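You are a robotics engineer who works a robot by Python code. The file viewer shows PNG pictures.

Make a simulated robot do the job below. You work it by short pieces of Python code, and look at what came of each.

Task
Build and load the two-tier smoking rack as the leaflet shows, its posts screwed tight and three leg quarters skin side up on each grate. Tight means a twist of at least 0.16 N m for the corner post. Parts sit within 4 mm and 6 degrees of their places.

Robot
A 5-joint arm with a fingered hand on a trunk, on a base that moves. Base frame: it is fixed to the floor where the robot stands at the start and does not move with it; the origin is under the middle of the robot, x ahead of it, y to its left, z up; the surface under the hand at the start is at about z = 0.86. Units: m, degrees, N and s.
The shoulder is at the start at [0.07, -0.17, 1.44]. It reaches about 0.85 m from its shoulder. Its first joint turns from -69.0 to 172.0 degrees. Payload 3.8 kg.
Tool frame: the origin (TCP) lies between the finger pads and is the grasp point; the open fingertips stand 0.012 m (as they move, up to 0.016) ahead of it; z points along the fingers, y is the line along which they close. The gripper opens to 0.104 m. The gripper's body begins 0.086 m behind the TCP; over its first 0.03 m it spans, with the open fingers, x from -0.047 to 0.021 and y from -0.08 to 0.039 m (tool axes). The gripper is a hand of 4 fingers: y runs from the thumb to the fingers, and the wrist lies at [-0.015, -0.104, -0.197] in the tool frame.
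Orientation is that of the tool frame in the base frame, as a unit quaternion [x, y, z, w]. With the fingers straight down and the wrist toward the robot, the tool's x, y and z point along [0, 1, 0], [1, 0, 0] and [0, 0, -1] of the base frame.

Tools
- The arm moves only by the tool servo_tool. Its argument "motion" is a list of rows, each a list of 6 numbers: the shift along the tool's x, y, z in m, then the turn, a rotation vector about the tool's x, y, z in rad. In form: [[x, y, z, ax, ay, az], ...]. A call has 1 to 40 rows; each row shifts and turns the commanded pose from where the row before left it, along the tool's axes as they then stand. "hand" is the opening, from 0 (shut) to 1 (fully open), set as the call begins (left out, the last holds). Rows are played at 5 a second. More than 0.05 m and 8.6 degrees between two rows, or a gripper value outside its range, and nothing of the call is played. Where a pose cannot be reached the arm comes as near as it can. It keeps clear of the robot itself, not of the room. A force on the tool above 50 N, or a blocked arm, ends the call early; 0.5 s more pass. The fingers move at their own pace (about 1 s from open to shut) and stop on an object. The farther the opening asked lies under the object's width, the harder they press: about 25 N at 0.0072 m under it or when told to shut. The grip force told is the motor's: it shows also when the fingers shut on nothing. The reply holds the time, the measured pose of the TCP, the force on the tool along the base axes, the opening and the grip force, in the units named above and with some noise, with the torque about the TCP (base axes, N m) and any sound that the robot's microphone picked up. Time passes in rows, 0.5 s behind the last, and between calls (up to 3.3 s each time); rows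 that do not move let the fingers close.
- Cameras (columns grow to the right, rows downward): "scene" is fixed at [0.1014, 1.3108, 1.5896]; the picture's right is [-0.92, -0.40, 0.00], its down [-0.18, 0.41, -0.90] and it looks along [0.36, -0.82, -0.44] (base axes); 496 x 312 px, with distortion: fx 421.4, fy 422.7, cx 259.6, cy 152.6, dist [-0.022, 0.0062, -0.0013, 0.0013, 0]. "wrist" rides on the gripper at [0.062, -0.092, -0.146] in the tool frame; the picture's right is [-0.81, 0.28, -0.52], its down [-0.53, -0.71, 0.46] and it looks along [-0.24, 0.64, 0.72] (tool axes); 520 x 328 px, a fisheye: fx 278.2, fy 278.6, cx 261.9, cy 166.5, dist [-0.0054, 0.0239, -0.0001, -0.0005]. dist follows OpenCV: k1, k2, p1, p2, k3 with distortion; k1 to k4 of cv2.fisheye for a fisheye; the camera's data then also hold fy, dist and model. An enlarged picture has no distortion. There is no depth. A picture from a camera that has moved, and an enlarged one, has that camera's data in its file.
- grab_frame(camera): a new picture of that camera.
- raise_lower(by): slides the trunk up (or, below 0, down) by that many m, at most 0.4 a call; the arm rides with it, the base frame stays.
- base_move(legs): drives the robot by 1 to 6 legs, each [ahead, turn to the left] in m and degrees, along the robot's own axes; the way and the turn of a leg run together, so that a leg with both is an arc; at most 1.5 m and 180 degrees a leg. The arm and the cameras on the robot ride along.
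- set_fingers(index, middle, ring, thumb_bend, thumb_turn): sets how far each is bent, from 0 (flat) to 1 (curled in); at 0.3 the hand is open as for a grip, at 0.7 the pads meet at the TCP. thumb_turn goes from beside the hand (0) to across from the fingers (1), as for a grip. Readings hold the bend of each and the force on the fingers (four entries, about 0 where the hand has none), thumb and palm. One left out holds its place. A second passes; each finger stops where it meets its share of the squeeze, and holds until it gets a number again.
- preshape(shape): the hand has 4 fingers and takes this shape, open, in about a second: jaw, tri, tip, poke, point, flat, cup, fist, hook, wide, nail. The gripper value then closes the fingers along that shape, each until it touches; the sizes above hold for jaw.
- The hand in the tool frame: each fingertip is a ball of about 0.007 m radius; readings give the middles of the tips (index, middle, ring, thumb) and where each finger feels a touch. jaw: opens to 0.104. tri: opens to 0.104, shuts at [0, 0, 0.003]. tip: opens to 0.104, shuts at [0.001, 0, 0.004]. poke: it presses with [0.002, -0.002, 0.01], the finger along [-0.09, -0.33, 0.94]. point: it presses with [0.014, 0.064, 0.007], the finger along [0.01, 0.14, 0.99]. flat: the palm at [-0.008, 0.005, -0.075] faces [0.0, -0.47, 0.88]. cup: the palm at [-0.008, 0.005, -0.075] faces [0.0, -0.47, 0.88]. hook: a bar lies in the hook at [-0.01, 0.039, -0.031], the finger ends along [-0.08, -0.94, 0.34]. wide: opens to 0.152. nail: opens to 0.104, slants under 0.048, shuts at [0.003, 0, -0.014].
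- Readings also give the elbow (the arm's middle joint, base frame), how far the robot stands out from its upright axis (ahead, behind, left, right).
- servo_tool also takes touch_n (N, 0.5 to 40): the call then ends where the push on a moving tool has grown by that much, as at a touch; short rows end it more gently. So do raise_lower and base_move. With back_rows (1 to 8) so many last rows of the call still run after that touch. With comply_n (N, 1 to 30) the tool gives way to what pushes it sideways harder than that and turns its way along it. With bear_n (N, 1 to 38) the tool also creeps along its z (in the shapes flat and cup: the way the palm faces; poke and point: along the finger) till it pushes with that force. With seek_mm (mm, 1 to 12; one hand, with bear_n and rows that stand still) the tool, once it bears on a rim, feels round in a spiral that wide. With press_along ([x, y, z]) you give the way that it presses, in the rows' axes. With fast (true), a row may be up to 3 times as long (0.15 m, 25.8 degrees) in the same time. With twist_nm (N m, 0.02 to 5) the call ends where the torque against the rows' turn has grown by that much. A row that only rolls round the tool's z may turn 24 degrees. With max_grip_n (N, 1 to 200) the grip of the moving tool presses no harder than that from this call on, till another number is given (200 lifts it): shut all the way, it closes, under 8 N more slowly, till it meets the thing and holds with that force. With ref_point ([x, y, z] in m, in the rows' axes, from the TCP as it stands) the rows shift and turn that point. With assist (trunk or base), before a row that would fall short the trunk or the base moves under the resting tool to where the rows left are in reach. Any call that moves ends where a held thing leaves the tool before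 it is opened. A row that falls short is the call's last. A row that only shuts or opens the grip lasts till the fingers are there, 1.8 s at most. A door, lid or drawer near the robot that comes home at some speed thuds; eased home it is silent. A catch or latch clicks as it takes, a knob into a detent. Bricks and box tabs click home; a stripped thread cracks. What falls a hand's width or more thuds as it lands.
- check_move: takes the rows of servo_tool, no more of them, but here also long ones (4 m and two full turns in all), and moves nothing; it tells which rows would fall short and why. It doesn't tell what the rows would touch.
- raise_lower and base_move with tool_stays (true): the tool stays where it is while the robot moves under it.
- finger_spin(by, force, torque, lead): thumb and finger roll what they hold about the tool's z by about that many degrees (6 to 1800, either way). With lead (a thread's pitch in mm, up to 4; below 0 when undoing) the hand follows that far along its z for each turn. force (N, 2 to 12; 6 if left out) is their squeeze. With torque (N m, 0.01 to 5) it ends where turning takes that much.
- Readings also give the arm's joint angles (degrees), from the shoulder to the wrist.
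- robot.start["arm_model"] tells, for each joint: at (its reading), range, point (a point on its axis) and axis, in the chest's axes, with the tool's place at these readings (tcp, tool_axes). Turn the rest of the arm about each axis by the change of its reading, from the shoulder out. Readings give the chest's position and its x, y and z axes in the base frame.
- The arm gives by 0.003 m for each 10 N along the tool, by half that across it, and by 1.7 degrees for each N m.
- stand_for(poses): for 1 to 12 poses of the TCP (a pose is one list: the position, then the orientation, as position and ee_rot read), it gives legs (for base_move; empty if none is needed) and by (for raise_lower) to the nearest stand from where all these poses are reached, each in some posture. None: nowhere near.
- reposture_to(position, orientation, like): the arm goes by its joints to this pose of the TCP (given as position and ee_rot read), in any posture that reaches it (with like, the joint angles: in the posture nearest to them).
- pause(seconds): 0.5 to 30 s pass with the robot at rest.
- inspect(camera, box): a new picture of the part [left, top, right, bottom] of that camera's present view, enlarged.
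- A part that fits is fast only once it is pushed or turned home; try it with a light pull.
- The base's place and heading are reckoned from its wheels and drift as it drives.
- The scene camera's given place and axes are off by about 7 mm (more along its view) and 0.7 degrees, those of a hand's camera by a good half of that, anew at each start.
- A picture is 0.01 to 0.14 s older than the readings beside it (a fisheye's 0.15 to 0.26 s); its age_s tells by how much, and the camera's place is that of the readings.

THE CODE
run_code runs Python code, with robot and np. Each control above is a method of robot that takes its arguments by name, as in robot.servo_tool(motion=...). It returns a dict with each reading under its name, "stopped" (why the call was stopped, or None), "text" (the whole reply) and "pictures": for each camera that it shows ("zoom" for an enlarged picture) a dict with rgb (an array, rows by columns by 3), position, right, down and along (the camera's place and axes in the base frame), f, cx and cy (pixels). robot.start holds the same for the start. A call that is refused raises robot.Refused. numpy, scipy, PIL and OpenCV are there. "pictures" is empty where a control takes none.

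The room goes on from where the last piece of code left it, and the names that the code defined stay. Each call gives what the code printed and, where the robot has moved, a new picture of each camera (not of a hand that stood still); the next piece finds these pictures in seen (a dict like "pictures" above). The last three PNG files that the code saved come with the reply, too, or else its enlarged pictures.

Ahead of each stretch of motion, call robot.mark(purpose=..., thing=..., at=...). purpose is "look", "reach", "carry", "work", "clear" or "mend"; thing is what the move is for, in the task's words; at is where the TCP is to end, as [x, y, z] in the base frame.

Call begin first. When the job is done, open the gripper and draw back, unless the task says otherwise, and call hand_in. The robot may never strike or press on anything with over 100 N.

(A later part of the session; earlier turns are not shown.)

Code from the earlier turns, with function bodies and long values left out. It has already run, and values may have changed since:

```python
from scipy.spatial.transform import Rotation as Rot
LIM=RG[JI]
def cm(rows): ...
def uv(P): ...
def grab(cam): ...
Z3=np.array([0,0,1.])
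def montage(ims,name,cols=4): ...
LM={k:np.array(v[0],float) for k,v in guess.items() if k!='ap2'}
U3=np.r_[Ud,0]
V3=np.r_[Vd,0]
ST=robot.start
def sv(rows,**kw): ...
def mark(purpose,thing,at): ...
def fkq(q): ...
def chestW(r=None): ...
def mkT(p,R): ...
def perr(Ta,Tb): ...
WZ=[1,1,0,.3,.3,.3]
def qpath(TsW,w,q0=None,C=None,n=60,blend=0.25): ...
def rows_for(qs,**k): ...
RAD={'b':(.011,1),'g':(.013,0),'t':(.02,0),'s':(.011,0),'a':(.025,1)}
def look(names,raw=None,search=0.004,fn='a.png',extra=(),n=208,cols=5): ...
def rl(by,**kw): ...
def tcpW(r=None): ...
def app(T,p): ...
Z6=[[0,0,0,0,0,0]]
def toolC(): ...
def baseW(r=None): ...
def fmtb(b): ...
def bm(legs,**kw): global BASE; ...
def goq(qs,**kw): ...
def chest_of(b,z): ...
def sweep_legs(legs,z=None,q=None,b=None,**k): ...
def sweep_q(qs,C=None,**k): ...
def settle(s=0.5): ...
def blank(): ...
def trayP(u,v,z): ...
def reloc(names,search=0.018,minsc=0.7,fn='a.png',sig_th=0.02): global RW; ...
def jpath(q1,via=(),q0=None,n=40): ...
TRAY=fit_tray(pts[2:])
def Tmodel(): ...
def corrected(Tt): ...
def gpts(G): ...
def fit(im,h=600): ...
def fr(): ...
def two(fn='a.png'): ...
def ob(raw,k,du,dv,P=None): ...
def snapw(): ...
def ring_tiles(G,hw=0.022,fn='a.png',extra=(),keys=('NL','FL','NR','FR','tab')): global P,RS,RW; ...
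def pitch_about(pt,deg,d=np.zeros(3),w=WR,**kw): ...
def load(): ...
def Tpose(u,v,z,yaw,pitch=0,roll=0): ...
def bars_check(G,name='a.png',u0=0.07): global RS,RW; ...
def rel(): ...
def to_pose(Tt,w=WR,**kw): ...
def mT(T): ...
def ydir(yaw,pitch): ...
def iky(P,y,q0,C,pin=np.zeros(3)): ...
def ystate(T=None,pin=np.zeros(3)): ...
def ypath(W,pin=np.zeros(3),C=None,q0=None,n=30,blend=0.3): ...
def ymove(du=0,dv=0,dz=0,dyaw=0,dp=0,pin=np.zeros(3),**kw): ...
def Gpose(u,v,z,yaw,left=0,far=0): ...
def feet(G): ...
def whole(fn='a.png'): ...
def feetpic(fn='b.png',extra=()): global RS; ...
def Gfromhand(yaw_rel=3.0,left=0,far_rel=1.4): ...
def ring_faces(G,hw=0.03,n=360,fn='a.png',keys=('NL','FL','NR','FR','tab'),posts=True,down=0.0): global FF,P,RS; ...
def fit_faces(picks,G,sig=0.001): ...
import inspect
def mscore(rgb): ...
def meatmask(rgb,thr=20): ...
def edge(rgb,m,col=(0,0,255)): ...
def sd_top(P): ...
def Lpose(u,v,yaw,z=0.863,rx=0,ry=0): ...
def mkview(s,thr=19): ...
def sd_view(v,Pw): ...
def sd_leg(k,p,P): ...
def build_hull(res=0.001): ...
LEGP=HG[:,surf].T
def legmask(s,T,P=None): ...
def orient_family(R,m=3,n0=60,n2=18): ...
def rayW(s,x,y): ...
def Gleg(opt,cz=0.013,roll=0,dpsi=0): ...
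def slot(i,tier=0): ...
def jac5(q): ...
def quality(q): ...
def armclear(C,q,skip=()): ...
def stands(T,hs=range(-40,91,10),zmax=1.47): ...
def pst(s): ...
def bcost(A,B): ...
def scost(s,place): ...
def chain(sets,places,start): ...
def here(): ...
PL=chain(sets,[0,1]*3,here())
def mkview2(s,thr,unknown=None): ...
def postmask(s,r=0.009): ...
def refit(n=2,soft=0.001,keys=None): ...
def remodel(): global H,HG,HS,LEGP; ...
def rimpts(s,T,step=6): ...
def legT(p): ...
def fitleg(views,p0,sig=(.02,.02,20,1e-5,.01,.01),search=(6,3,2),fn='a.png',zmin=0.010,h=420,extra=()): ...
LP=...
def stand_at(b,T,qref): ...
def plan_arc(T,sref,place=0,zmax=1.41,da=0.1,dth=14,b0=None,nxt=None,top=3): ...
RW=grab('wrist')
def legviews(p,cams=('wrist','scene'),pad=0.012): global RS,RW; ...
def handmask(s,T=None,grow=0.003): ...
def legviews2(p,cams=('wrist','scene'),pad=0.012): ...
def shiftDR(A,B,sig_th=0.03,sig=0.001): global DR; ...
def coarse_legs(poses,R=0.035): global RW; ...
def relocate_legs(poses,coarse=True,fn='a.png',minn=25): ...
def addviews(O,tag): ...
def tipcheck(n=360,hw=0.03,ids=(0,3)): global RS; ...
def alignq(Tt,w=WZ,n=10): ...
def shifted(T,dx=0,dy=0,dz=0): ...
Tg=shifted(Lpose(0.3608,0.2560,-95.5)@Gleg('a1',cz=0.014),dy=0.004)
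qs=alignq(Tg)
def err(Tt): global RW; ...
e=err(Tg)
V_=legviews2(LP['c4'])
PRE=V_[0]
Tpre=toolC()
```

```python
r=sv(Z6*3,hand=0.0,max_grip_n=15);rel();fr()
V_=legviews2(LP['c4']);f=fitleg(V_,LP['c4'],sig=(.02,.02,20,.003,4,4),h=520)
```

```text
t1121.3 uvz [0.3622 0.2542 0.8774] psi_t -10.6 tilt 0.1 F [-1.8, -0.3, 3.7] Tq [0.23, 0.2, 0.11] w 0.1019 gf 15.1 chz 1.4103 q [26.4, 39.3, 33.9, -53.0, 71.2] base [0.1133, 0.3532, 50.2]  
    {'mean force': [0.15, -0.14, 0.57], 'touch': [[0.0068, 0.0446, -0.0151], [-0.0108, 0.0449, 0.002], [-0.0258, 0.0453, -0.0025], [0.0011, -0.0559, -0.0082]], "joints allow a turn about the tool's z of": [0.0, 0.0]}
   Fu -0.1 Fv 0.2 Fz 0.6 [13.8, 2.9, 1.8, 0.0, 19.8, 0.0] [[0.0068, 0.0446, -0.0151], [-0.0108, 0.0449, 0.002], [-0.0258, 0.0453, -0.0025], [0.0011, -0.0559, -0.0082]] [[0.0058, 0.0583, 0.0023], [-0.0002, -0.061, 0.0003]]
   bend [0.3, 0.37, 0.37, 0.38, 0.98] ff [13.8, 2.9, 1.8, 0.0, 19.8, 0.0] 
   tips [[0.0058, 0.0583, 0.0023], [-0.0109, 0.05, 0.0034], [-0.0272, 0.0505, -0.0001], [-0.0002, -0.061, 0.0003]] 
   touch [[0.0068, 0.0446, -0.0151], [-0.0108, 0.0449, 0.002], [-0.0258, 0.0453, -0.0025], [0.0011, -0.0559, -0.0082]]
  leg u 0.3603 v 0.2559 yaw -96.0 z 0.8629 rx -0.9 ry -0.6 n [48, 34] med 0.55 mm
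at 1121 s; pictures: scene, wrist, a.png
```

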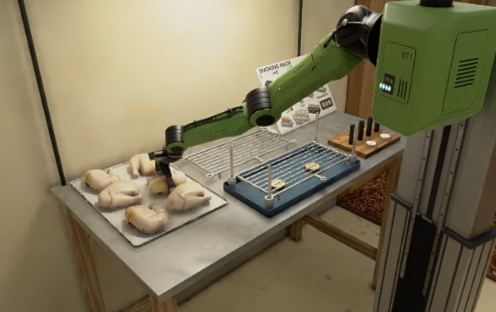

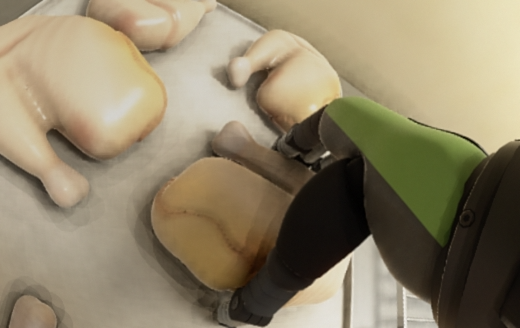

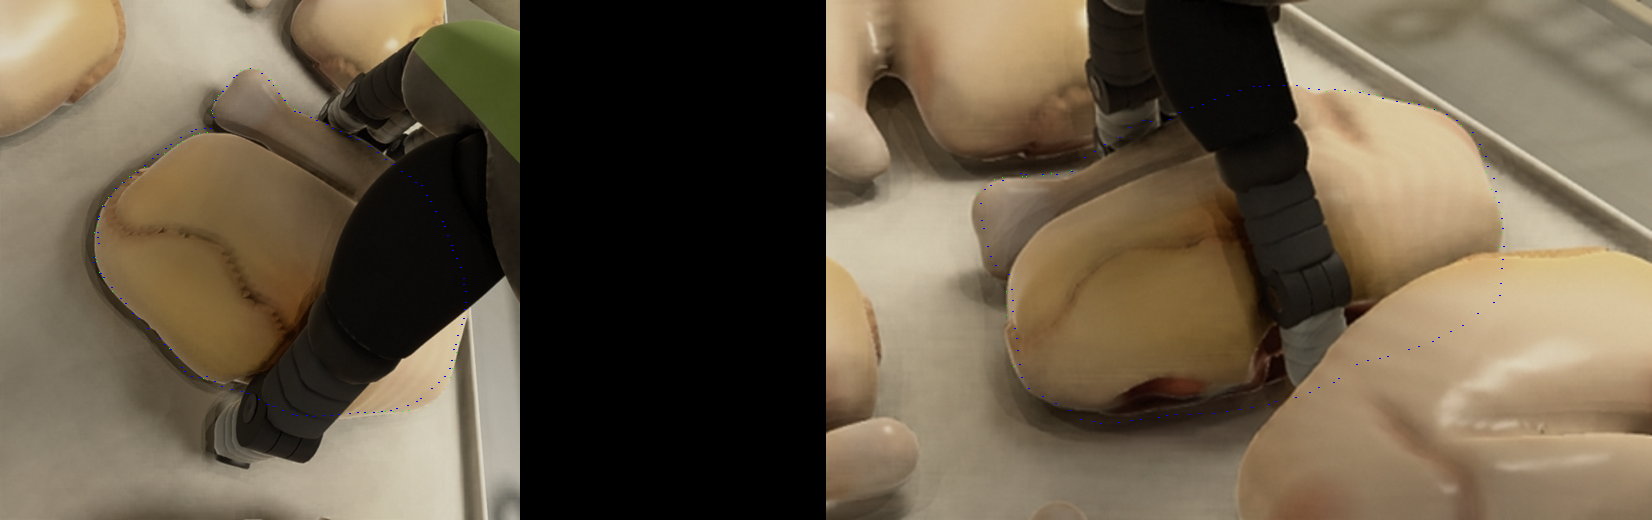

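```python
Lh=np.linalg.inv(toolC())@legT(f)
def pfromT(T):
    R=np.c_[-U3,V3,Z3].T@T[:3,:3];a=Rot.from_matrix(R).as_euler('ZXY',degrees=True);c=uv(T[:2,3]);return np.array([c[0],c[1],a[0],T[2,3],a[1],a[2]])
def inhand(cams=('wrist','scene'),sig=(.005,.005,6,.004,6,6),**kw):
    global Lh,RW,V_
    RW=grab('wrist');p=pfromT(toolC()@Lh);print('  exp u %.4f v %.4f yaw %.1f z %.4f rx %.1f ry %.1f'%tuple(p));V_=legviews2(p,cams);f=fitleg(V_,p,sig=sig,h=480,**kw);Lh=np.linalg.inv(toolC())@legT(f);return f
mark('carry','leg quarter',(slot(0)@np.linalg.inv(Lh))[:3,3])
r=rl(1.485-ST['chest position'][2]);settle(0.5);load();fr();f=inhand()
```

```text
t1122.7 uvz [0.3616 0.255  0.9505] psi_t -10.6 tilt 0.0 F [-0.4, 0.0, -3.3] Tq [0.0, -0.02, 0.01] w 0.0935 gf 14.5 chz 1.4854 q [25.7, 39.4, 35.0, -53.5, 71.7] base [0.1133, 0.3532, 50.2]  
    {'touch': [[0.0072, 0.0464, -0.0154], [-0.0112, 0.0464, 0.002], [-0.0272, 0.0464, -0.0024], [0.0011, -0.0539, -0.0048]]}
   Fz -4.09 Fu -0.17 Fv -0.04  load at u -6.5 v -7.7 mm  Tz 0.04 [17.3, 5.0, 2.8, 0.0, 24.2, 0.0]
   bend [0.3, 0.36, 0.37, 0.36, 0.97] ff [17.3, 5.0, 2.8, 0.0, 24.2, 0.0] 
   tips [[0.006, 0.0585, 0.0031], [-0.0111, 0.0507, 0.004], [-0.0267, 0.0509, -0.0001], [0.0, -0.0609, 0.0009]] 
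   touch [[0.0068, 0.0465, -0.0146], [-0.0113, 0.046, 0.0018], [-0.0263, 0.0461, -0.0021], [0.0001, -0.0535, -0.0053]]
  exp u 0.3606 v 0.2550 yaw -96.1 z 0.9372 rx -0.9 ry -0.5
  leg u 0.3609 v 0.2557 yaw -95.4 z 0.9369 rx -1.5 ry -0.8 n [36, 19] med 0.34 mm
at 1123 s; pictures: scene, wrist, a.png
```

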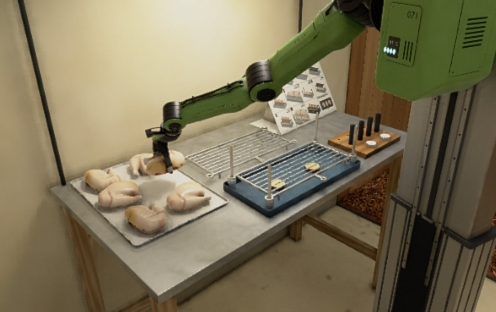

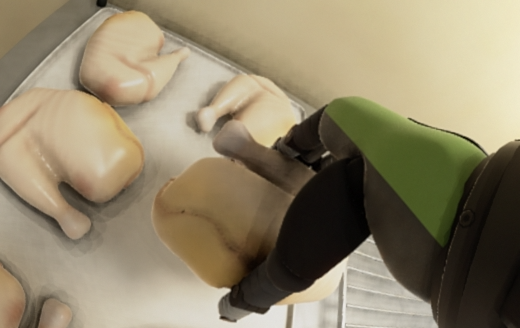

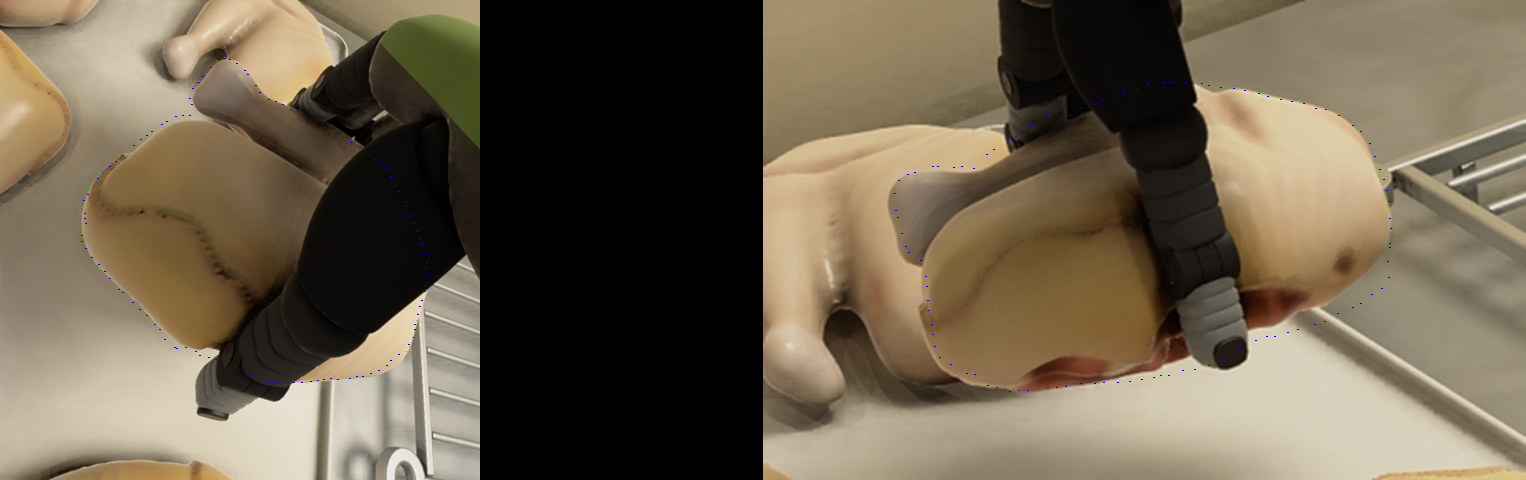

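```python
def place_target(S):
    """level tool pose that sets the held leg on pose S"""
    T=S@np.linalg.inv(Lh);s=ystate(T);T=Tpose(s[0],s[1],s[2],s[3]);c=[0.005,0,0.02];T[:3,3]+=app(S,c)-app(T@Lh,c);return T
def holdpts(): return LEGP[::60]@Lh[:3,:3].T+Lh[:3,3]
HELD=holdpts();Tp=place_target(slot(0));print(np.round(ystate(Tp),4),fmtb(baseW()))
c=plan_arc(Tp,PL[1],place=1,zmax=1.40,nxt=PL[2],top=5);S2=c[0]
b=sweep_legs(S2['legs']);C=chest_of(b,ST['chest position'][2]);qs=jpath(S2['q']);sweep_q(qs,C=C)
def showpath(qs,C=None,n=7):
    C=chestW() if C is None else C
    for q in qs[np.linspace(0,len(qs)-1,n).astype(int)]: T=C@fkq(q);print('   ',np.round(ystate(T),3),'tilt %.0f'%np.degrees(np.arccos(-T[2,2])),np.round(q))
showpath(qs,C);print(cm(rows_for(qs)))
```

```text
[ 0.1247 -0.0014  0.9301 84.7287  0.    ] uv [ 0.0881 -0.4768] head_t 76.3
   [[-0.015, -20.692]] base(0.074,-0.483) h55 z1.387 q[-57, 88, 111, -4, 64] p[0.31, -0.37, -0.46] clr0.150 dq/cm 3.1 dz 0.7 room 10.0cm cost 0.47
   [[0.01, -23.492]] base(0.097,-0.473) h52 z1.386 q[-58, 89, 113, -4, 62] p[0.31, -0.36, -0.46] clr0.150 dq/cm 3.1 dz 0.7 room 8.7cm cost 0.48
   [[-0.015, -23.492]] base(0.075,-0.483) h52 z1.369 q[-56, 94, 114, -5, 67] p[0.33, -0.35, -0.44] clr0.150 dq/cm 3.2 dz 0.8 room 10.1cm cost 0.49
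   [[0.01, -26.292]] base(0.097,-0.472) h50 z1.369 q[-57, 94, 115, -5, 65] p[0.32, -0.34, -0.44] clr0.150 dq/cm 3.2 dz 0.8 room 8.9cm cost 0.51
   [[-0.015, -26.292]] base(0.075,-0.484) h50 z1.350 q[-55, 99, 116, -6, 70] p[0.35, -0.34, -0.42] clr0.150 dq/cm 3.3 dz 0.8 room 10.2cm cost 0.52
  legs [[-0.015, -20.692]] -> uv [ 0.0744 -0.483 ] head_t 55.6 base/column clear [0.2996 0.2224]
  clearance [('held', 'meat', 0.014), ('hand', 'meat', 0.018), ('held', 'grates', 0.046), ('hand', 'grates', 0.05)]
  clearance [('hand', 'PFL', 0.007), ('held', 'PFL', 0.024), ('held', 'grates', 0.046), ('held', 'PNL', 0.048)]
    [  0.071   0.299   0.951 -31.463   0.069] tilt 0 [ 26.  39.  35. -54.  72.]
    [  0.012   0.335   0.992 -20.522  11.544] tilt 12 [ 13.  47.  47. -46.  71.]
    [-0.004  0.35   1.045 -1.38  20.671] tilt 22 [ -2.  56.  60. -37.  69.]
    [ 0.022  0.333  1.074 19.275 22.197] tilt 26 [-15.  63.  72. -30.  68.]
    [ 0.076  0.265  1.074 43.9   16.444] tilt 24 [-30.  72.  86. -21.  67.]
    [ 0.114  0.162  1.052 63.397  8.17 ] tilt 16 [-42.  80.  98. -13.  66.]
code253:10: RuntimeWarning: invalid value encountered in arccos
  for q in qs[np.linspace(0,len(qs)-1,n).astype(int)]: T=C@fkq(q);print('   ',np.round(ystate(T),3),'tilt %.0f'%np.degrees(np.arccos(-T[2,2])),np.round(q))
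    [ 0.125 -0.001  1.029 84.729  0.   ] tilt nan [-57.  88. 111.  -4.  64.]
every row is in reach
fingertips at the last pose, as now bent (base frame): [[0.606, 0.415, 1.027], [0.621, 0.404, 1.026], [0.637, 0.401, 1.03], [0.589, 0.296, 1.029]]
at 1123 s; pictures: scene, wrist
```

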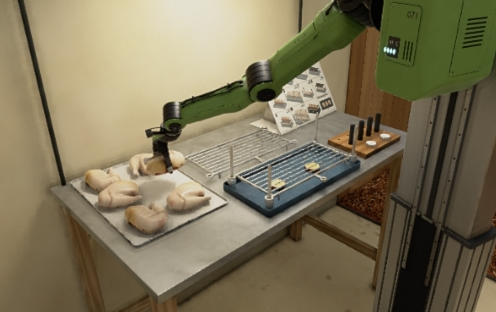

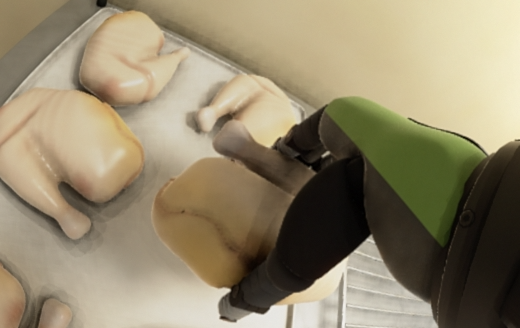

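```python
RS=grab('scene')
G1=Gpose(TRAY[0],TRAY[1],0.917,TRAY[2]);G2=Gpose(0.0235,0.2688,0.8895,-0.35)
for k,P in gpts(G1).items(): LM['c'+k if k!='tab' else 'tab']=P
for k,P in gpts(G2).items(): LM['g'+k]=P
RAD['g']=(0.0132,0)
o=look(['cNL','cFL','cNR','cFR','tab','gNL','gFL','gNR','gFR'],raw=RS,search=0.006,n=190,cols=9)
```

```text
cNL d(u,v) mm [-0.   0.1] r 13.3 sc 0.74
cFL d(u,v) mm [ 0.8 -0.4] r 13.4 sc 0.62
cNR d(u,v) mm [-0.3  2.1] r 13.7 sc 0.65
cFR d(u,v) mm [1.4 1.4] r 13.3 sc 0.42
tab d(u,v) mm [-0.1  1.2] r 10.9 sc 0.64
gNL d(u,v) mm [-0.4  0.3] r 13.4 sc 0.63
gFL d(u,v) mm [-0.6 -1.1] r 12.7 sc 0.26
gNR d(u,v) mm [0.4 0.4] r 13.4 sc 0.43
gFR d(u,v) mm [ 0.5 -0.2] r 13.6 sc 0.54
at 1123 s; pictures: a.png
```

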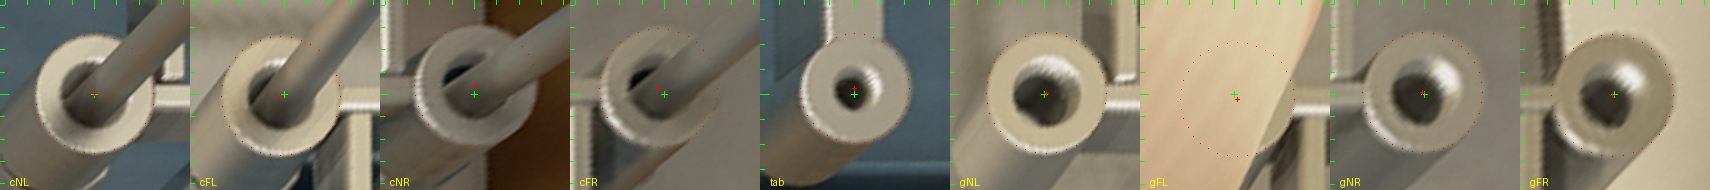

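```python
G1=Gpose(0.0030,0.0008,0.917,0.6)
for k,P in gpts(G1).items(): LM['c'+k if k!='tab' else 'tab']=P
bm(S2['legs']);settle(0.5);load()
o=reloc(['gNL','gFL','gNR','gFR','cFL','cNL'],search=0.025,minsc=0.55)
```

```text
t1125.4 uvz [0.0738 0.2988 0.9512] psi_t -31.3 tilt 0.1 F [0.2, 0.9, -3.4] Tq [0.0, -0.04, -0.01] w 0.0927 gf 15.3 chz 1.4839 q [25.8, 39.4, 34.9, -53.5, 71.6] base [0.1033, 0.3441, 29.7]  
    {'touch': [[0.0065, 0.0462, -0.0148], [-0.0094, 0.0468, 0.0028], [-0.0267, 0.0474, -0.0011], [-0.0008, -0.0539, -0.0055]]}
uv [ 0.0754 -0.4828] head_t 55.7
   Fz -4.00 Fu 0.24 Fv 0.04  load at u 4.5 v -13.4 mm  Tz 0.02 [13.5, 4.6, 3.0, 0.0, 20.7, 0.0]
  using ['gFL', 'gNR']
reloc shift mm [-0.3 -3.5] deg -0.16 res mm [-0.2 -0.2  0.2  0.2]
at 1126 s; pictures: scene, wrist, a.png
```

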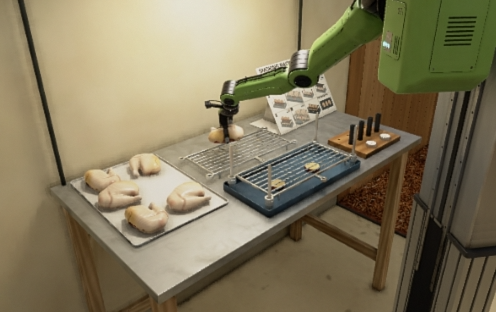

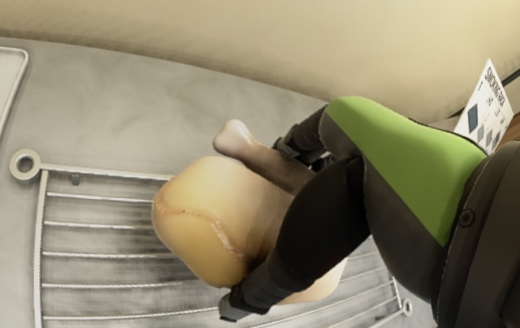

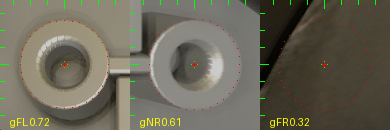

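```python
def bend(qs,off,C=None,t0=0.5):
    """push the path by off (u,v,z), most at fraction t0, keeping its ends"""
    C=chestW() if C is None else C;out=[];off=off[0]*U3+off[1]*V3+off[2]*Z3
    for t,q in zip(np.linspace(0,1,len(qs)),qs):
        w=np.sin(np.pi/2*(t/t0 if t<t0 else (1-t)/(1-t0)));T=C@fkq(q);T[:3,3]+=w*off
        x=q.copy()
        for i in range(6):
            J=jac5(x);J=J*np.array([1,1,1,.1,.1,.1])[:,None];e=perr(C@fkq(x),T);Ci=C[:3,:3].T;e=np.r_[Ci@e[:3],0.1*Ci@e[3:]]
            x=x+np.linalg.solve(J.T@J+2e-7*np.eye(5),J.T@e-2e-7*(x-q))
        out.append(np.clip(x,LIM[:,0]+2,LIM[:,1]-2))
    return np.array(out)
def showpath(qs,C=None,n=7):
    C=chestW() if C is None else C
    for q in qs[np.linspace(0,len(qs)-1,n).astype(int)]: T=C@fkq(q);print('   ',np.round(ystate(T),3),'tilt %.0f'%np.degrees(np.arccos(min(1,-T[2,2]))),np.round(q))
f=inhand(fn=None);Tp=place_target(slot(0));s=stand_at(baseW(),Tp,S2['q']);print(pst(s))
qs=bend(jpath(s['q']),(-0.045,0,0.015),t0=0.8);sweep_q(qs);showpath(qs);print(cm(rows_for(qs))[:200]);blank()
```

```text
exp u 0.0685 v 0.3016 yaw -116.1 z 0.9366 rx -1.5 ry -0.8
  leg u 0.0673 v 0.3020 yaw -116.7 z 0.9357 rx -0.8 ry 1.0 n [50, 30] med 0.49 mm
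base(0.074,-0.482) h55 z1.387 q[-57, 89, 112, -4, 64] p[0.31, -0.37, -0.46] clr0.151 dq/cm 3.1 dz 0.7 room 9.7cm
  clearance [('hand', 'meat', 0.0), ('held', 'meat', 0.0), ('held', 'grates', 0.009), ('hand', 'grates', 0.014)]
    [  0.071   0.3     0.95  -31.465  -0.01 ] tilt 0 [ 26.  39.  35. -54.  72.]
    [  0.331  -0.175   1.131  -8.262 -32.013] tilt 65 [-29. -10. 142. -64.  92.]
    [  0.588  -0.194   1.908 -65.877  34.84 ] tilt 145 [ 86. -21.  52.  43.  38.]
    [ 0.172 -0.18   1.141 75.025 27.004] tilt 52 [-64. -21. 142.   1. -51.]
    [ -0.118  -0.149   1.056 -78.758   5.818] tilt 12 [ -64.   42.  142. -113.  170.]
    [  0.432  -0.32    2.118  53.288 -46.493] tilt 132 [ 168.  -21.    4.  -75. -167.]
    [ 0.124 -0.003  1.027 85.349 -0.001] tilt 0 [-57.  89. 112.  -4.  64.]
Traceback (most recent call last):
  File "code256", line 16, in <module>
    qs=bend(jpath(s['q']),(-0.045,0,0.015),t0=0.8);sweep_q(qs);showpath(qs);print(cm(rows_for(qs))[:200]);blank()
                                                                                  ~~^^^^^^^^^^^^^^
  File "code13", line 3, in cm
    r=robot.check_move(motion=[list(map(float,x)) for x in rows]); return r.get('would fall short',r['text'])
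Refused: the rows must be a list of 1 to 40 entries
at 1126 s; pictures: 2056_zoom.png, 2058_zoom.png
```

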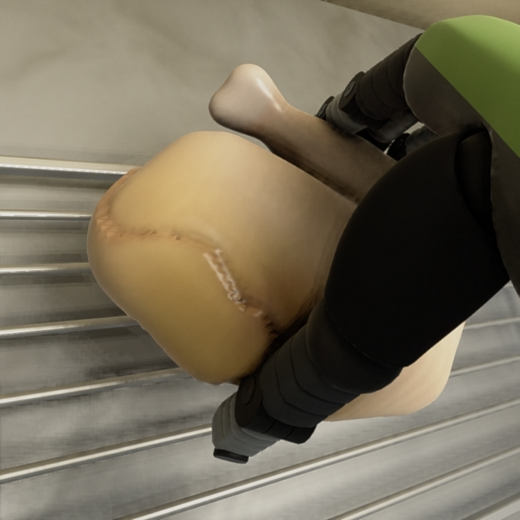

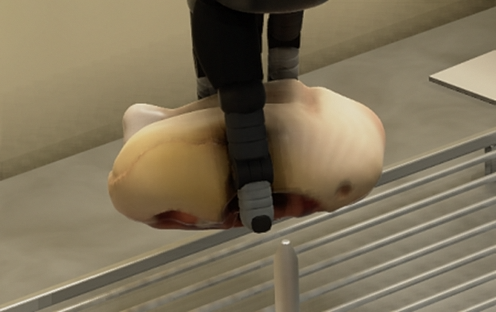

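```python
exec(inspect.getsource(bend).replace('J=jac5(x);','J=-jac5(x);'))
qs=bend(jpath(s['q']),(-0.045,0,0.015),t0=0.8);sweep_q(qs);showpath(qs,n=9);print(cm(rows_for(qs))[:100],len(rows_for(qs)))
```

```text
clearance [('hand', 'PFL', 0.019), ('held', 'PFL', 0.042), ('held', 'grates', 0.044), ('held', 'PNL', 0.047)]
    [  0.071   0.3     0.95  -31.465  -0.01 ] tilt 0 [ 26.  39.  35. -54.  72.]
    [  0.018   0.327   0.978 -24.943   8.502] tilt 9 [ 16.  45.  44. -49.  71.]
    [ -0.022   0.348   1.02  -13.373  17.384] tilt 18 [  4.  53.  54. -42.  72.]
    [-0.031  0.352  1.059  1.958 22.205] tilt 24 [-10.  61.  63. -35.  74.]
    [-0.014  0.336  1.083 19.267 21.16 ] tilt 26 [-23.  70.  73. -28.  77.]
    [ 0.022  0.296  1.085 35.776 14.588] tilt 24 [-36.  79.  82. -23.  79.]
    [ 0.068  0.225  1.059 51.72   8.057] tilt 22 [-41.  80.  92. -21.  70.]
    [ 0.099  0.125  1.033 69.166  1.411] tilt 12 [-50.  85. 101. -12.  67.]
    [ 0.124 -0.003  1.027 85.349 -0.001] tilt 0 [-57.  89. 112.  -4.  64.]
every row is in reach
fingertips at the last pose, as now bent (base frame): [[0.581, 0.228, 1.025], 25
at 1126 s; pictures: scene, wrist
```

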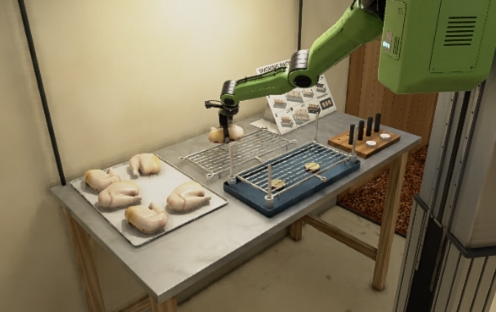

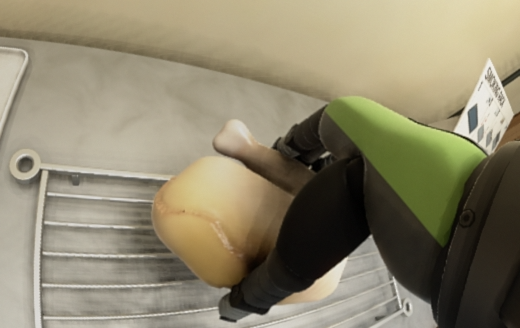

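```python
r=goq(qs);settle(0.5);load();fr()
o=reloc(['cFL','cNL','tab','gNL','cFR','cNR'],search=0.008,minsc=0.5,fn='b.png')
f=inhand();Tp=place_target(slot(0));err(Tp)
```

```text
t1131.6 uvz [ 0.1231 -0.0014  1.0282] psi_t 85.4 tilt 0.2 F [0.2, 0.7, -3.3] Tq [0.06, 0.01, -0.03] w 0.0908 gf 15.1 chz 1.4854 q [-57.3, 88.9, 111.5, -4.1, 64.3] base [0.1034, 0.3441, 29.6]  
    {'touch': [[0.0066, 0.0468, -0.0134], [-0.0106, 0.0459, 0.003], [-0.0263, 0.0467, -0.0005], [0.0005, -0.055, -0.0056]], "joints allow a turn about the tool's z of": [20.0, 0.0]}
   Fz -4.28 Fu -0.08 Fv -0.25  load at u -1.0 v -2.1 mm  Tz 0.04 [7.9, 5.0, 2.9, 0.1, 15.4, 0.1]
   bend [0.34, 0.36, 0.36, 0.35, 0.98] ff [7.9, 5.0, 2.9, 0.1, 15.4, 0.1] 
   tips [[0.0058, 0.0551, 0.0047], [-0.0111, 0.0511, 0.0041], [-0.0268, 0.0505, 0.0004], [-0.0014, -0.0598, 0.0012]] 
   touch [[0.007, 0.0469, -0.0135], [-0.0108, 0.0461, 0.0033], [-0.0267, 0.0472, -0.0004], [0.0005, -0.0545, -0.0053]]
  using ['cNL', 'tab']
reloc shift mm [-0.2 -3.5] deg 0.42 res mm [-0.  -0.1  0.   0.1]
  exp u 0.1228 v 0.0003 yaw 0.5 z 1.0133 rx -0.8 ry 0.8
  leg u 0.1253 v 0.0009 yaw 0.1 z 1.0100 rx -0.4 ry 6.0 n [23, 18] med 0.33 mm
  to go uvz mm [  3.3  -1.8 -94.4] rot(u,v,z) [-0.   0.1 -0.2]
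at 1132 s; pictures: scene, wrist, b.png, a.png
```

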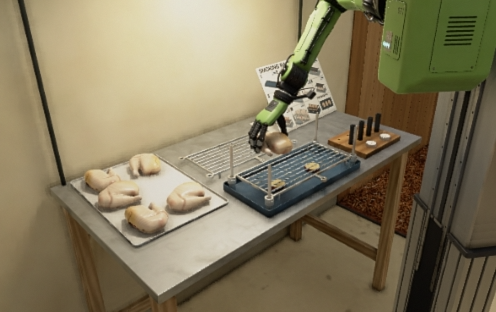

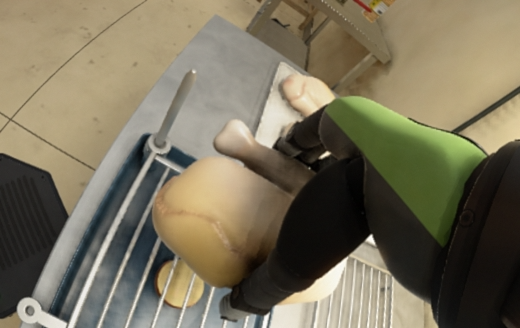

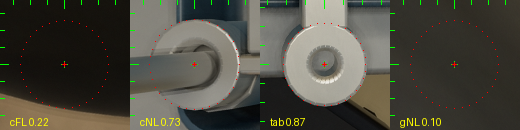

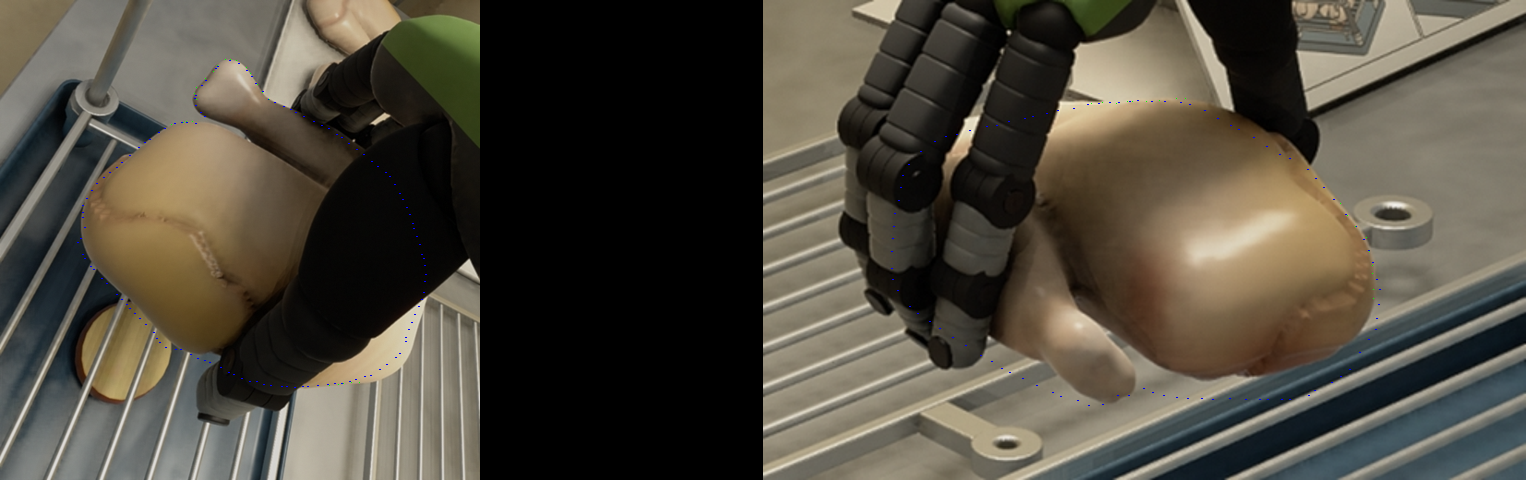

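```python
Lh=np.linalg.inv(toolC())@legT([0.1228,0.0003,0.5,1.0138,-0.5,0]);L0=Lh.copy()
for cams in(('wrist',),('scene',),('wrist','scene')):
    Lh=L0.copy();f=inhand(cams,sig=(.005,.005,6,.0007,0.7,0.7),fn=None if len(cams)<2 else 'a.png')
def slot(i,tier=0):
    G=G1 if tier==0 else G2;c=0.5*(uv(app(G,[0,[0.124,0,-0.124][i],0])[:2])+uv(trayP([0.124,0,-0.124][i],0,0)[:2]));return Lpose(c[0],c[1],0.45,z=G[2,3]-0.002)
print(pfromT(slot(0)),pfromT(slot(2)));Tp=place_target(slot(0));e=err(Tp)
```

```text
exp u 0.1228 v 0.0003 yaw 0.5 z 1.0138 rx -0.5 ry 0.0
  leg u 0.1226 v 0.0019 yaw 2.6 z 1.0158 rx -0.5 ry 0.0 n [26] med 0.26 mm
  exp u 0.1228 v 0.0003 yaw 0.5 z 1.0138 rx -0.5 ry 0.0
  leg u 0.1316 v -0.0050 yaw 0.4 z 1.0138 rx -0.5 ry -0.0 n [16] med 0.40 mm
  exp u 0.1228 v 0.0003 yaw 0.5 z 1.0138 rx -0.5 ry 0.0
  leg u 0.1235 v 0.0029 yaw 1.0 z 1.0138 rx -0.4 ry -0.0 n [22, 9] med 0.59 mm
[ 0.1268 -0.0006  0.45    0.915   0.      0.    ] [-0.1212  0.0014  0.45    0.915   0.      0.    ]
  to go uvz mm [  3.3  -3.7 -98.8] rot(u,v,z) [-0.   0.1 -0.5]
at 1132 s; pictures: a.png
```

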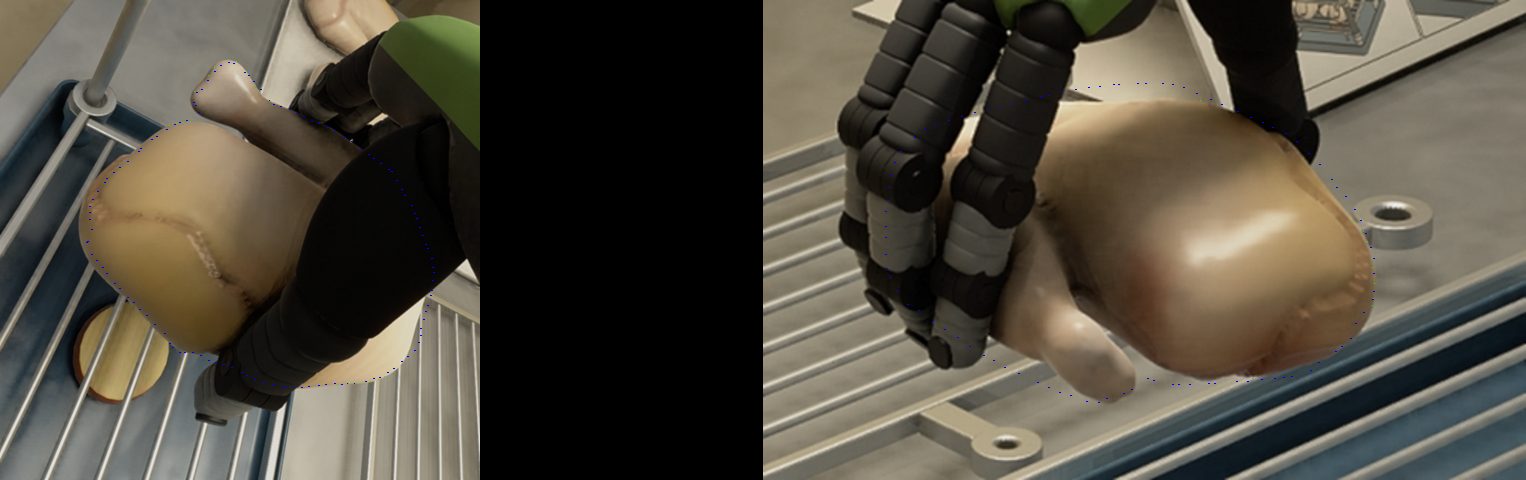

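```python
Lh=L0.copy();ims=tipcheck(ids=(0,1,2),hw=0.025);montage(ims,'a.png',4);print(np.round(ystate(toolC()),4),np.round(ystate(tcpW()),4),np.round(ystate(),4))
montage([fit(PRE['rgb'],520),fit(legviews2(pfromT(toolC()@np.linalg.inv(Tpre)@Lpose(*LP['c4'])),('wrist',))[0]['rgb'],520)],'b.png')
```

```text
[ 0.1204 -0.0007  1.0294 85.8319 -0.1297] [ 0.1203 -0.0003  1.0283 85.79   -0.1409] [ 0.1204  0.0003  1.0288 85.696  -0.1633]
at 1132 s; pictures: a.png, b.png
```

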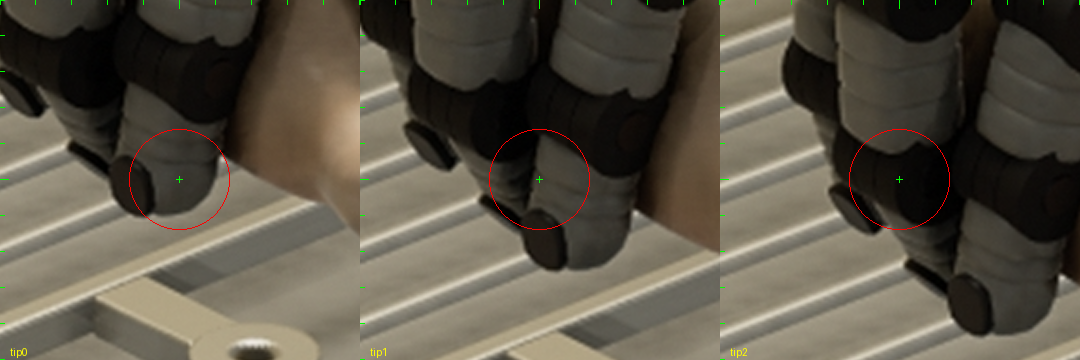

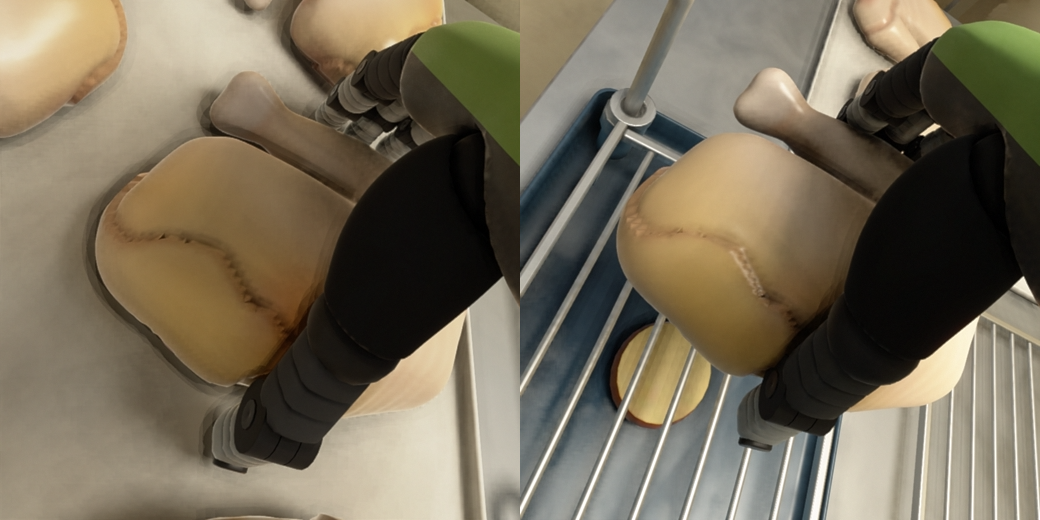

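```python
Lh=np.linalg.inv(Tpre)@Lpose(0.3607,0.2560,-95.3);Tp=place_target(slot(0));Tp[:3,3]+=-0.0005*U3-0.001*V3
qs=alignq(Tp);goq(qs);e=err(Tp)
r=rl(e[2]+0.012);r=rl(-0.014,touch_n=4.5);settle(0.5);load();fr();err(Tp)
o=reloc(['cFL','cNL','tab'],search=0.006,minsc=0.5,fn=None)
for cams in(('wrist',),('scene',),('wrist','scene')):
    V_=legviews2(pfromT(slot(0)),cams);f=fitleg(V_,pfromT(slot(0)),h=480,fn='a.png')
```

```text
shift mm [ 5.1 -1.2] dz 0.0034 q [-56.9  89.2 112.4  -5.5  65.3]
t1133.4 uvz [ 0.1249 -0.0025  1.0335] psi_t 85.3 tilt 0.3 F [0.8, -0.6, -3.8] Tq [0.03, -0.01, 0.04] w 0.0918 gf 14.9 chz 1.487 q [-56.7, 88.7, 112.4, -5.3, 64.6] base [0.1034, 0.3441, 29.6]  
    {'touch': [[0.0075, 0.0467, -0.0132], [-0.0111, 0.0464, 0.0032], [-0.0277, 0.0462, -0.0011], [0.0004, -0.0539, -0.0054]], "joints allow a turn about the tool's z of": [20.0, 0.0]}
  to go uvz mm [   0.5    0.7 -105.3] rot(u,v,z) [ 0.2 -0.3 -0.2]
t1135.1 uvz [ 0.1263 -0.0019  0.9398] psi_t 85.3 tilt 0.3 F [-0.4, -0.9, -4.3] Tq [0.01, -0.02, 0.01] w 0.0917 gf 15.1 chz 1.3924 q [-56.7, 88.9, 112.6, -5.5, 64.7] base [0.1034, 0.3441, 29.6]  
    {'touch': [[0.0067, 0.047, -0.012], [-0.0111, 0.0468, 0.0036], [-0.0263, 0.0459, -0.0006], [-0.0004, -0.0546, 0.0016]]}
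t1136.1 uvz [ 0.1259 -0.0024  0.9375] psi_t 85.3 tilt 0.2 F [0.2, -0.3, -2.8] Tq [0.04, 0.08, 0.0] w 0.0907 gf 14.9 chz 1.3912 q [-56.8, 88.9, 112.5, -5.4, 64.8] base [0.1034, 0.3441, 29.6] STOP: the force on the tool changed by as much as was asked; the commanded pose is now the measured one
    {'touch': [[0.0082, 0.0474, -0.0118], [-0.011, 0.0473, 0.0038], [-0.0265, 0.0474, -0.0011], [-0.001, -0.0547, 0.0003]]}
   Fz -2.93 Fu 0.24 Fv -0.38  load at u -6.1 v 10.7 mm  Tz 0.00 [8.5, 6.3, 3.1, 0.0, 16.6, 0.0]
   bend [0.34, 0.36, 0.36, 0.36, 0.98] ff [8.5, 6.3, 3.1, 0.0, 16.6, 0.0] 
   tips [[0.0061, 0.0559, 0.0034], [-0.0108, 0.0511, 0.0048], [-0.0268, 0.0505, 0.0004], [-0.0007, -0.0588, 0.0019]] 
   touch [[0.0073, 0.0472, -0.011], [-0.0109, 0.0464, 0.004], [-0.0254, 0.0465, 0.0003], [-0.0004, -0.0536, 0.0]]
  to go uvz mm [-0.3  0.9 -8.8] rot(u,v,z) [ 0.1 -0.3 -0.2]
  using ['cNL']
reloc shift mm [ 0.7 -0. ] deg 0.00 res mm [0. 0.]
  leg u 0.1258 v 0.0001 yaw -5.6 z 0.9150 rx 0.0 ry -0.0 n [7] med 0.32 mm
  leg u 0.1271 v 0.0018 yaw 0.0 z 0.9150 rx -0.0 ry 0.0 n [4] med 0.21 mm
  leg u 0.1220 v -0.0016 yaw -6.1 z 0.9150 rx 0.0 ry -0.0 n [6, 5] med 0.35 mm
at 1137 s; pictures: scene, wrist, a.png
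```

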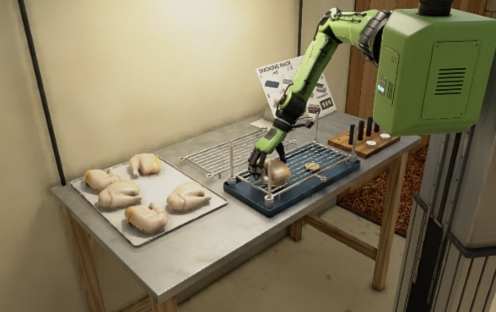

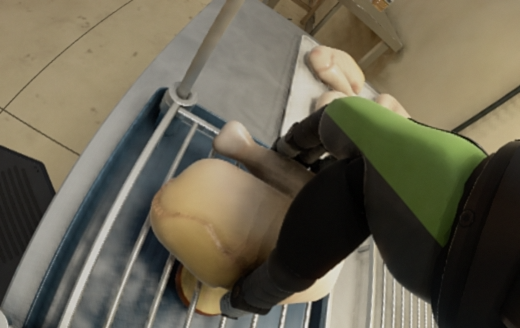

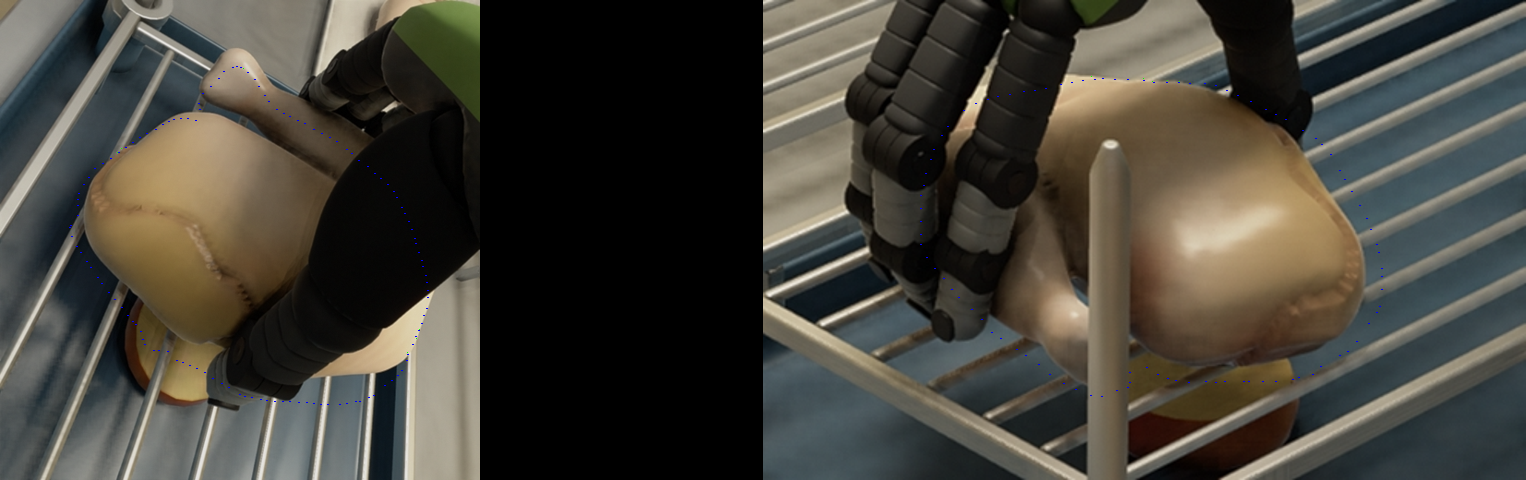

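```python
r=rl(-0.007,touch_n=6);settle(0.5);load();fr();err(Tp)
for cams in(('wrist',),('scene',),('wrist','scene')):
    V_=legviews2(pfromT(slot(0)),cams);f=fitleg(V_,pfromT(slot(0)),h=480,fn='a.png')
```

```text
t1137.7 uvz [ 0.1266 -0.002   0.937 ] psi_t 85.3 tilt 0.2 F [1.6, 0.2, -1.1] Tq [0.01, 0.13, 0.02] w 0.0928 gf 15.1 chz 1.3909 q [-56.8, 89.2, 112.5, -5.4, 65.1] base [0.1034, 0.3441, 29.6] STOP: the force on the tool changed by as much as was asked; the commanded pose is now the measured one
    {'touch': [[0.0076, 0.0454, -0.0118], [-0.0116, 0.0462, 0.0041], [-0.0274, 0.0454, -0.0007], [0.0004, -0.0537, -0.0002]]}
   Fz -1.25 Fu -0.09 Fv 0.35  load at u 35.9 v 89.4 mm  Tz 0.02 [9.9, 5.5, 2.7, 0.0, 15.4, 0.1]
   bend [0.32, 0.37, 0.37, 0.35, 0.98] ff [9.9, 5.5, 2.7, 0.0, 15.4, 0.1] 
   tips [[0.0062, 0.0556, 0.0034], [-0.0112, 0.0498, 0.0046], [-0.0264, 0.0497, 0.0004], [-0.0008, -0.0599, 0.0008]] 
   touch [[0.0068, 0.0463, -0.0127], [-0.0107, 0.0455, 0.0039], [-0.0266, 0.0458, 0.0003], [0.0009, -0.0546, -0.0004]]
  to go uvz mm [-1.8  1.  -7.4] rot(u,v,z) [-0.1 -0.2 -0.2]
  leg u 0.1297 v -0.0000 yaw -3.9 z 0.9150 rx -0.0 ry 0.0 n [15] med 0.33 mm
  leg u 0.1274 v -0.0000 yaw 1.1 z 0.9150 rx -0.0 ry -0.0 n [5] med 0.15 mm
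  leg u 0.1279 v 0.0002 yaw -4.9 z 0.9150 rx -0.0 ry 0.0 n [17, 4] med 0.75 mm
at 1138 s; pictures: scene, wrist, a.png
```

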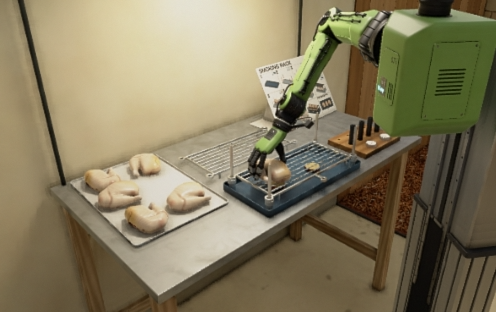

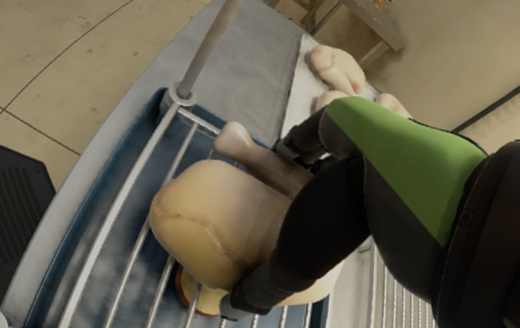

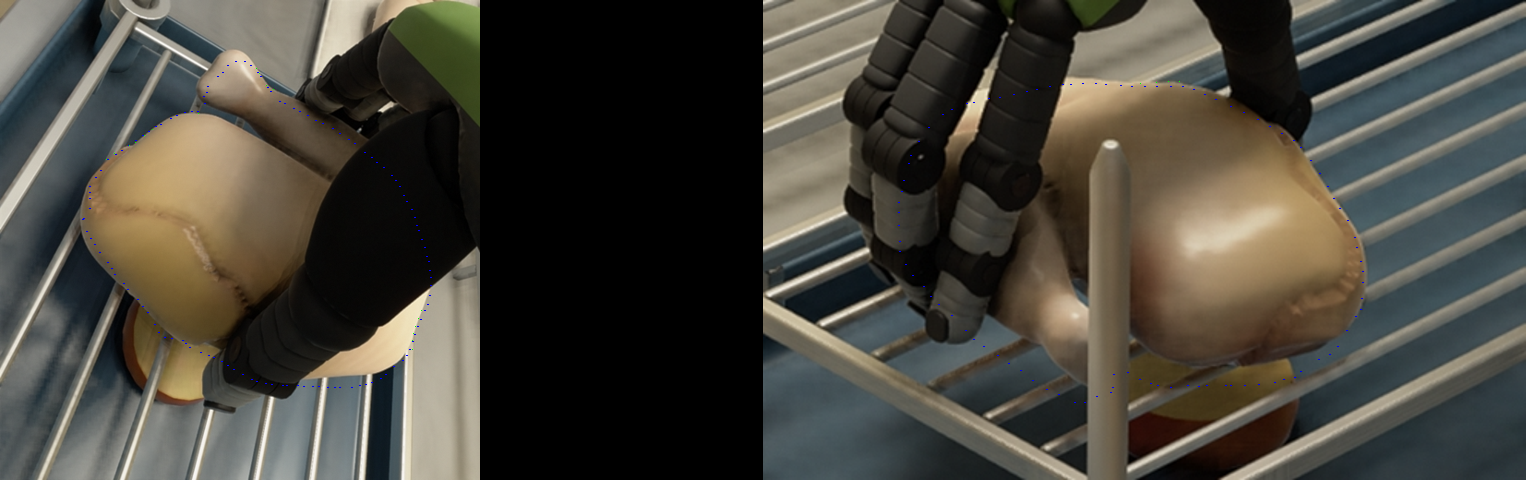

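```python
r=rl(-0.005);settle(0.5);load();fr();err(Tp)
for cams in(('wrist',),('scene',),('wrist','scene')):
    V_=legviews2(pfromT(slot(0)),cams);f=fitleg(V_,pfromT(slot(0)),h=480,fn='a.png')
```

```text
t1139.0 uvz [ 0.1276 -0.0019  0.9363] psi_t 85.3 tilt 0.4 F [-0.4, -1.9, 10.3] Tq [-0.47, 0.43, -0.03] w 0.0931 gf 15.2 chz 1.3868 q [-57.0, 90.3, 112.7, -5.8, 66.0] base [0.1033, 0.3441, 29.6]  
    {'touch': [[0.0068, 0.0459, -0.0118], [-0.0111, 0.0464, 0.0037], [-0.0268, 0.0462, 0.0004], [-0.0004, -0.0552, -0.0006]]}
   Fz 9.60 Fu -0.84 Fv 1.08  load at u -52.7 v -14.4 mm  Tz 0.03 [11.5, 5.0, 2.4, 0.1, 19.3, 0.1]
   bend [0.32, 0.37, 0.37, 0.35, 0.98] ff [11.5, 5.0, 2.4, 0.1, 19.3, 0.1] 
   tips [[0.0062, 0.0556, 0.0034], [-0.0112, 0.0498, 0.0046], [-0.0264, 0.0497, 0.0004], [-0.0008, -0.0599, 0.0008]] 
   touch [[0.0067, 0.0449, -0.0117], [-0.0108, 0.0458, 0.004], [-0.0268, 0.0455, 0.0004], [-0.0013, -0.0544, -0.0008]]
  to go uvz mm [-2.3  0.2 -6.5] rot(u,v,z) [ 0.1  0.6 -0.4]
  leg u 0.1268 v -0.0017 yaw -1.8 z 0.9150 rx 0.0 ry -0.0 n [4] med 0.12 mm
  leg u 0.1278 v -0.0021 yaw 0.6 z 0.9150 rx 0.0 ry -0.0 n [3] med 0.22 mm
  leg u 0.1291 v 0.0002 yaw -3.4 z 0.9150 rx -0.0 ry -0.0 n [6, 4] med 0.21 mm
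at 1139 s; pictures: scene, wrist, a.png
```

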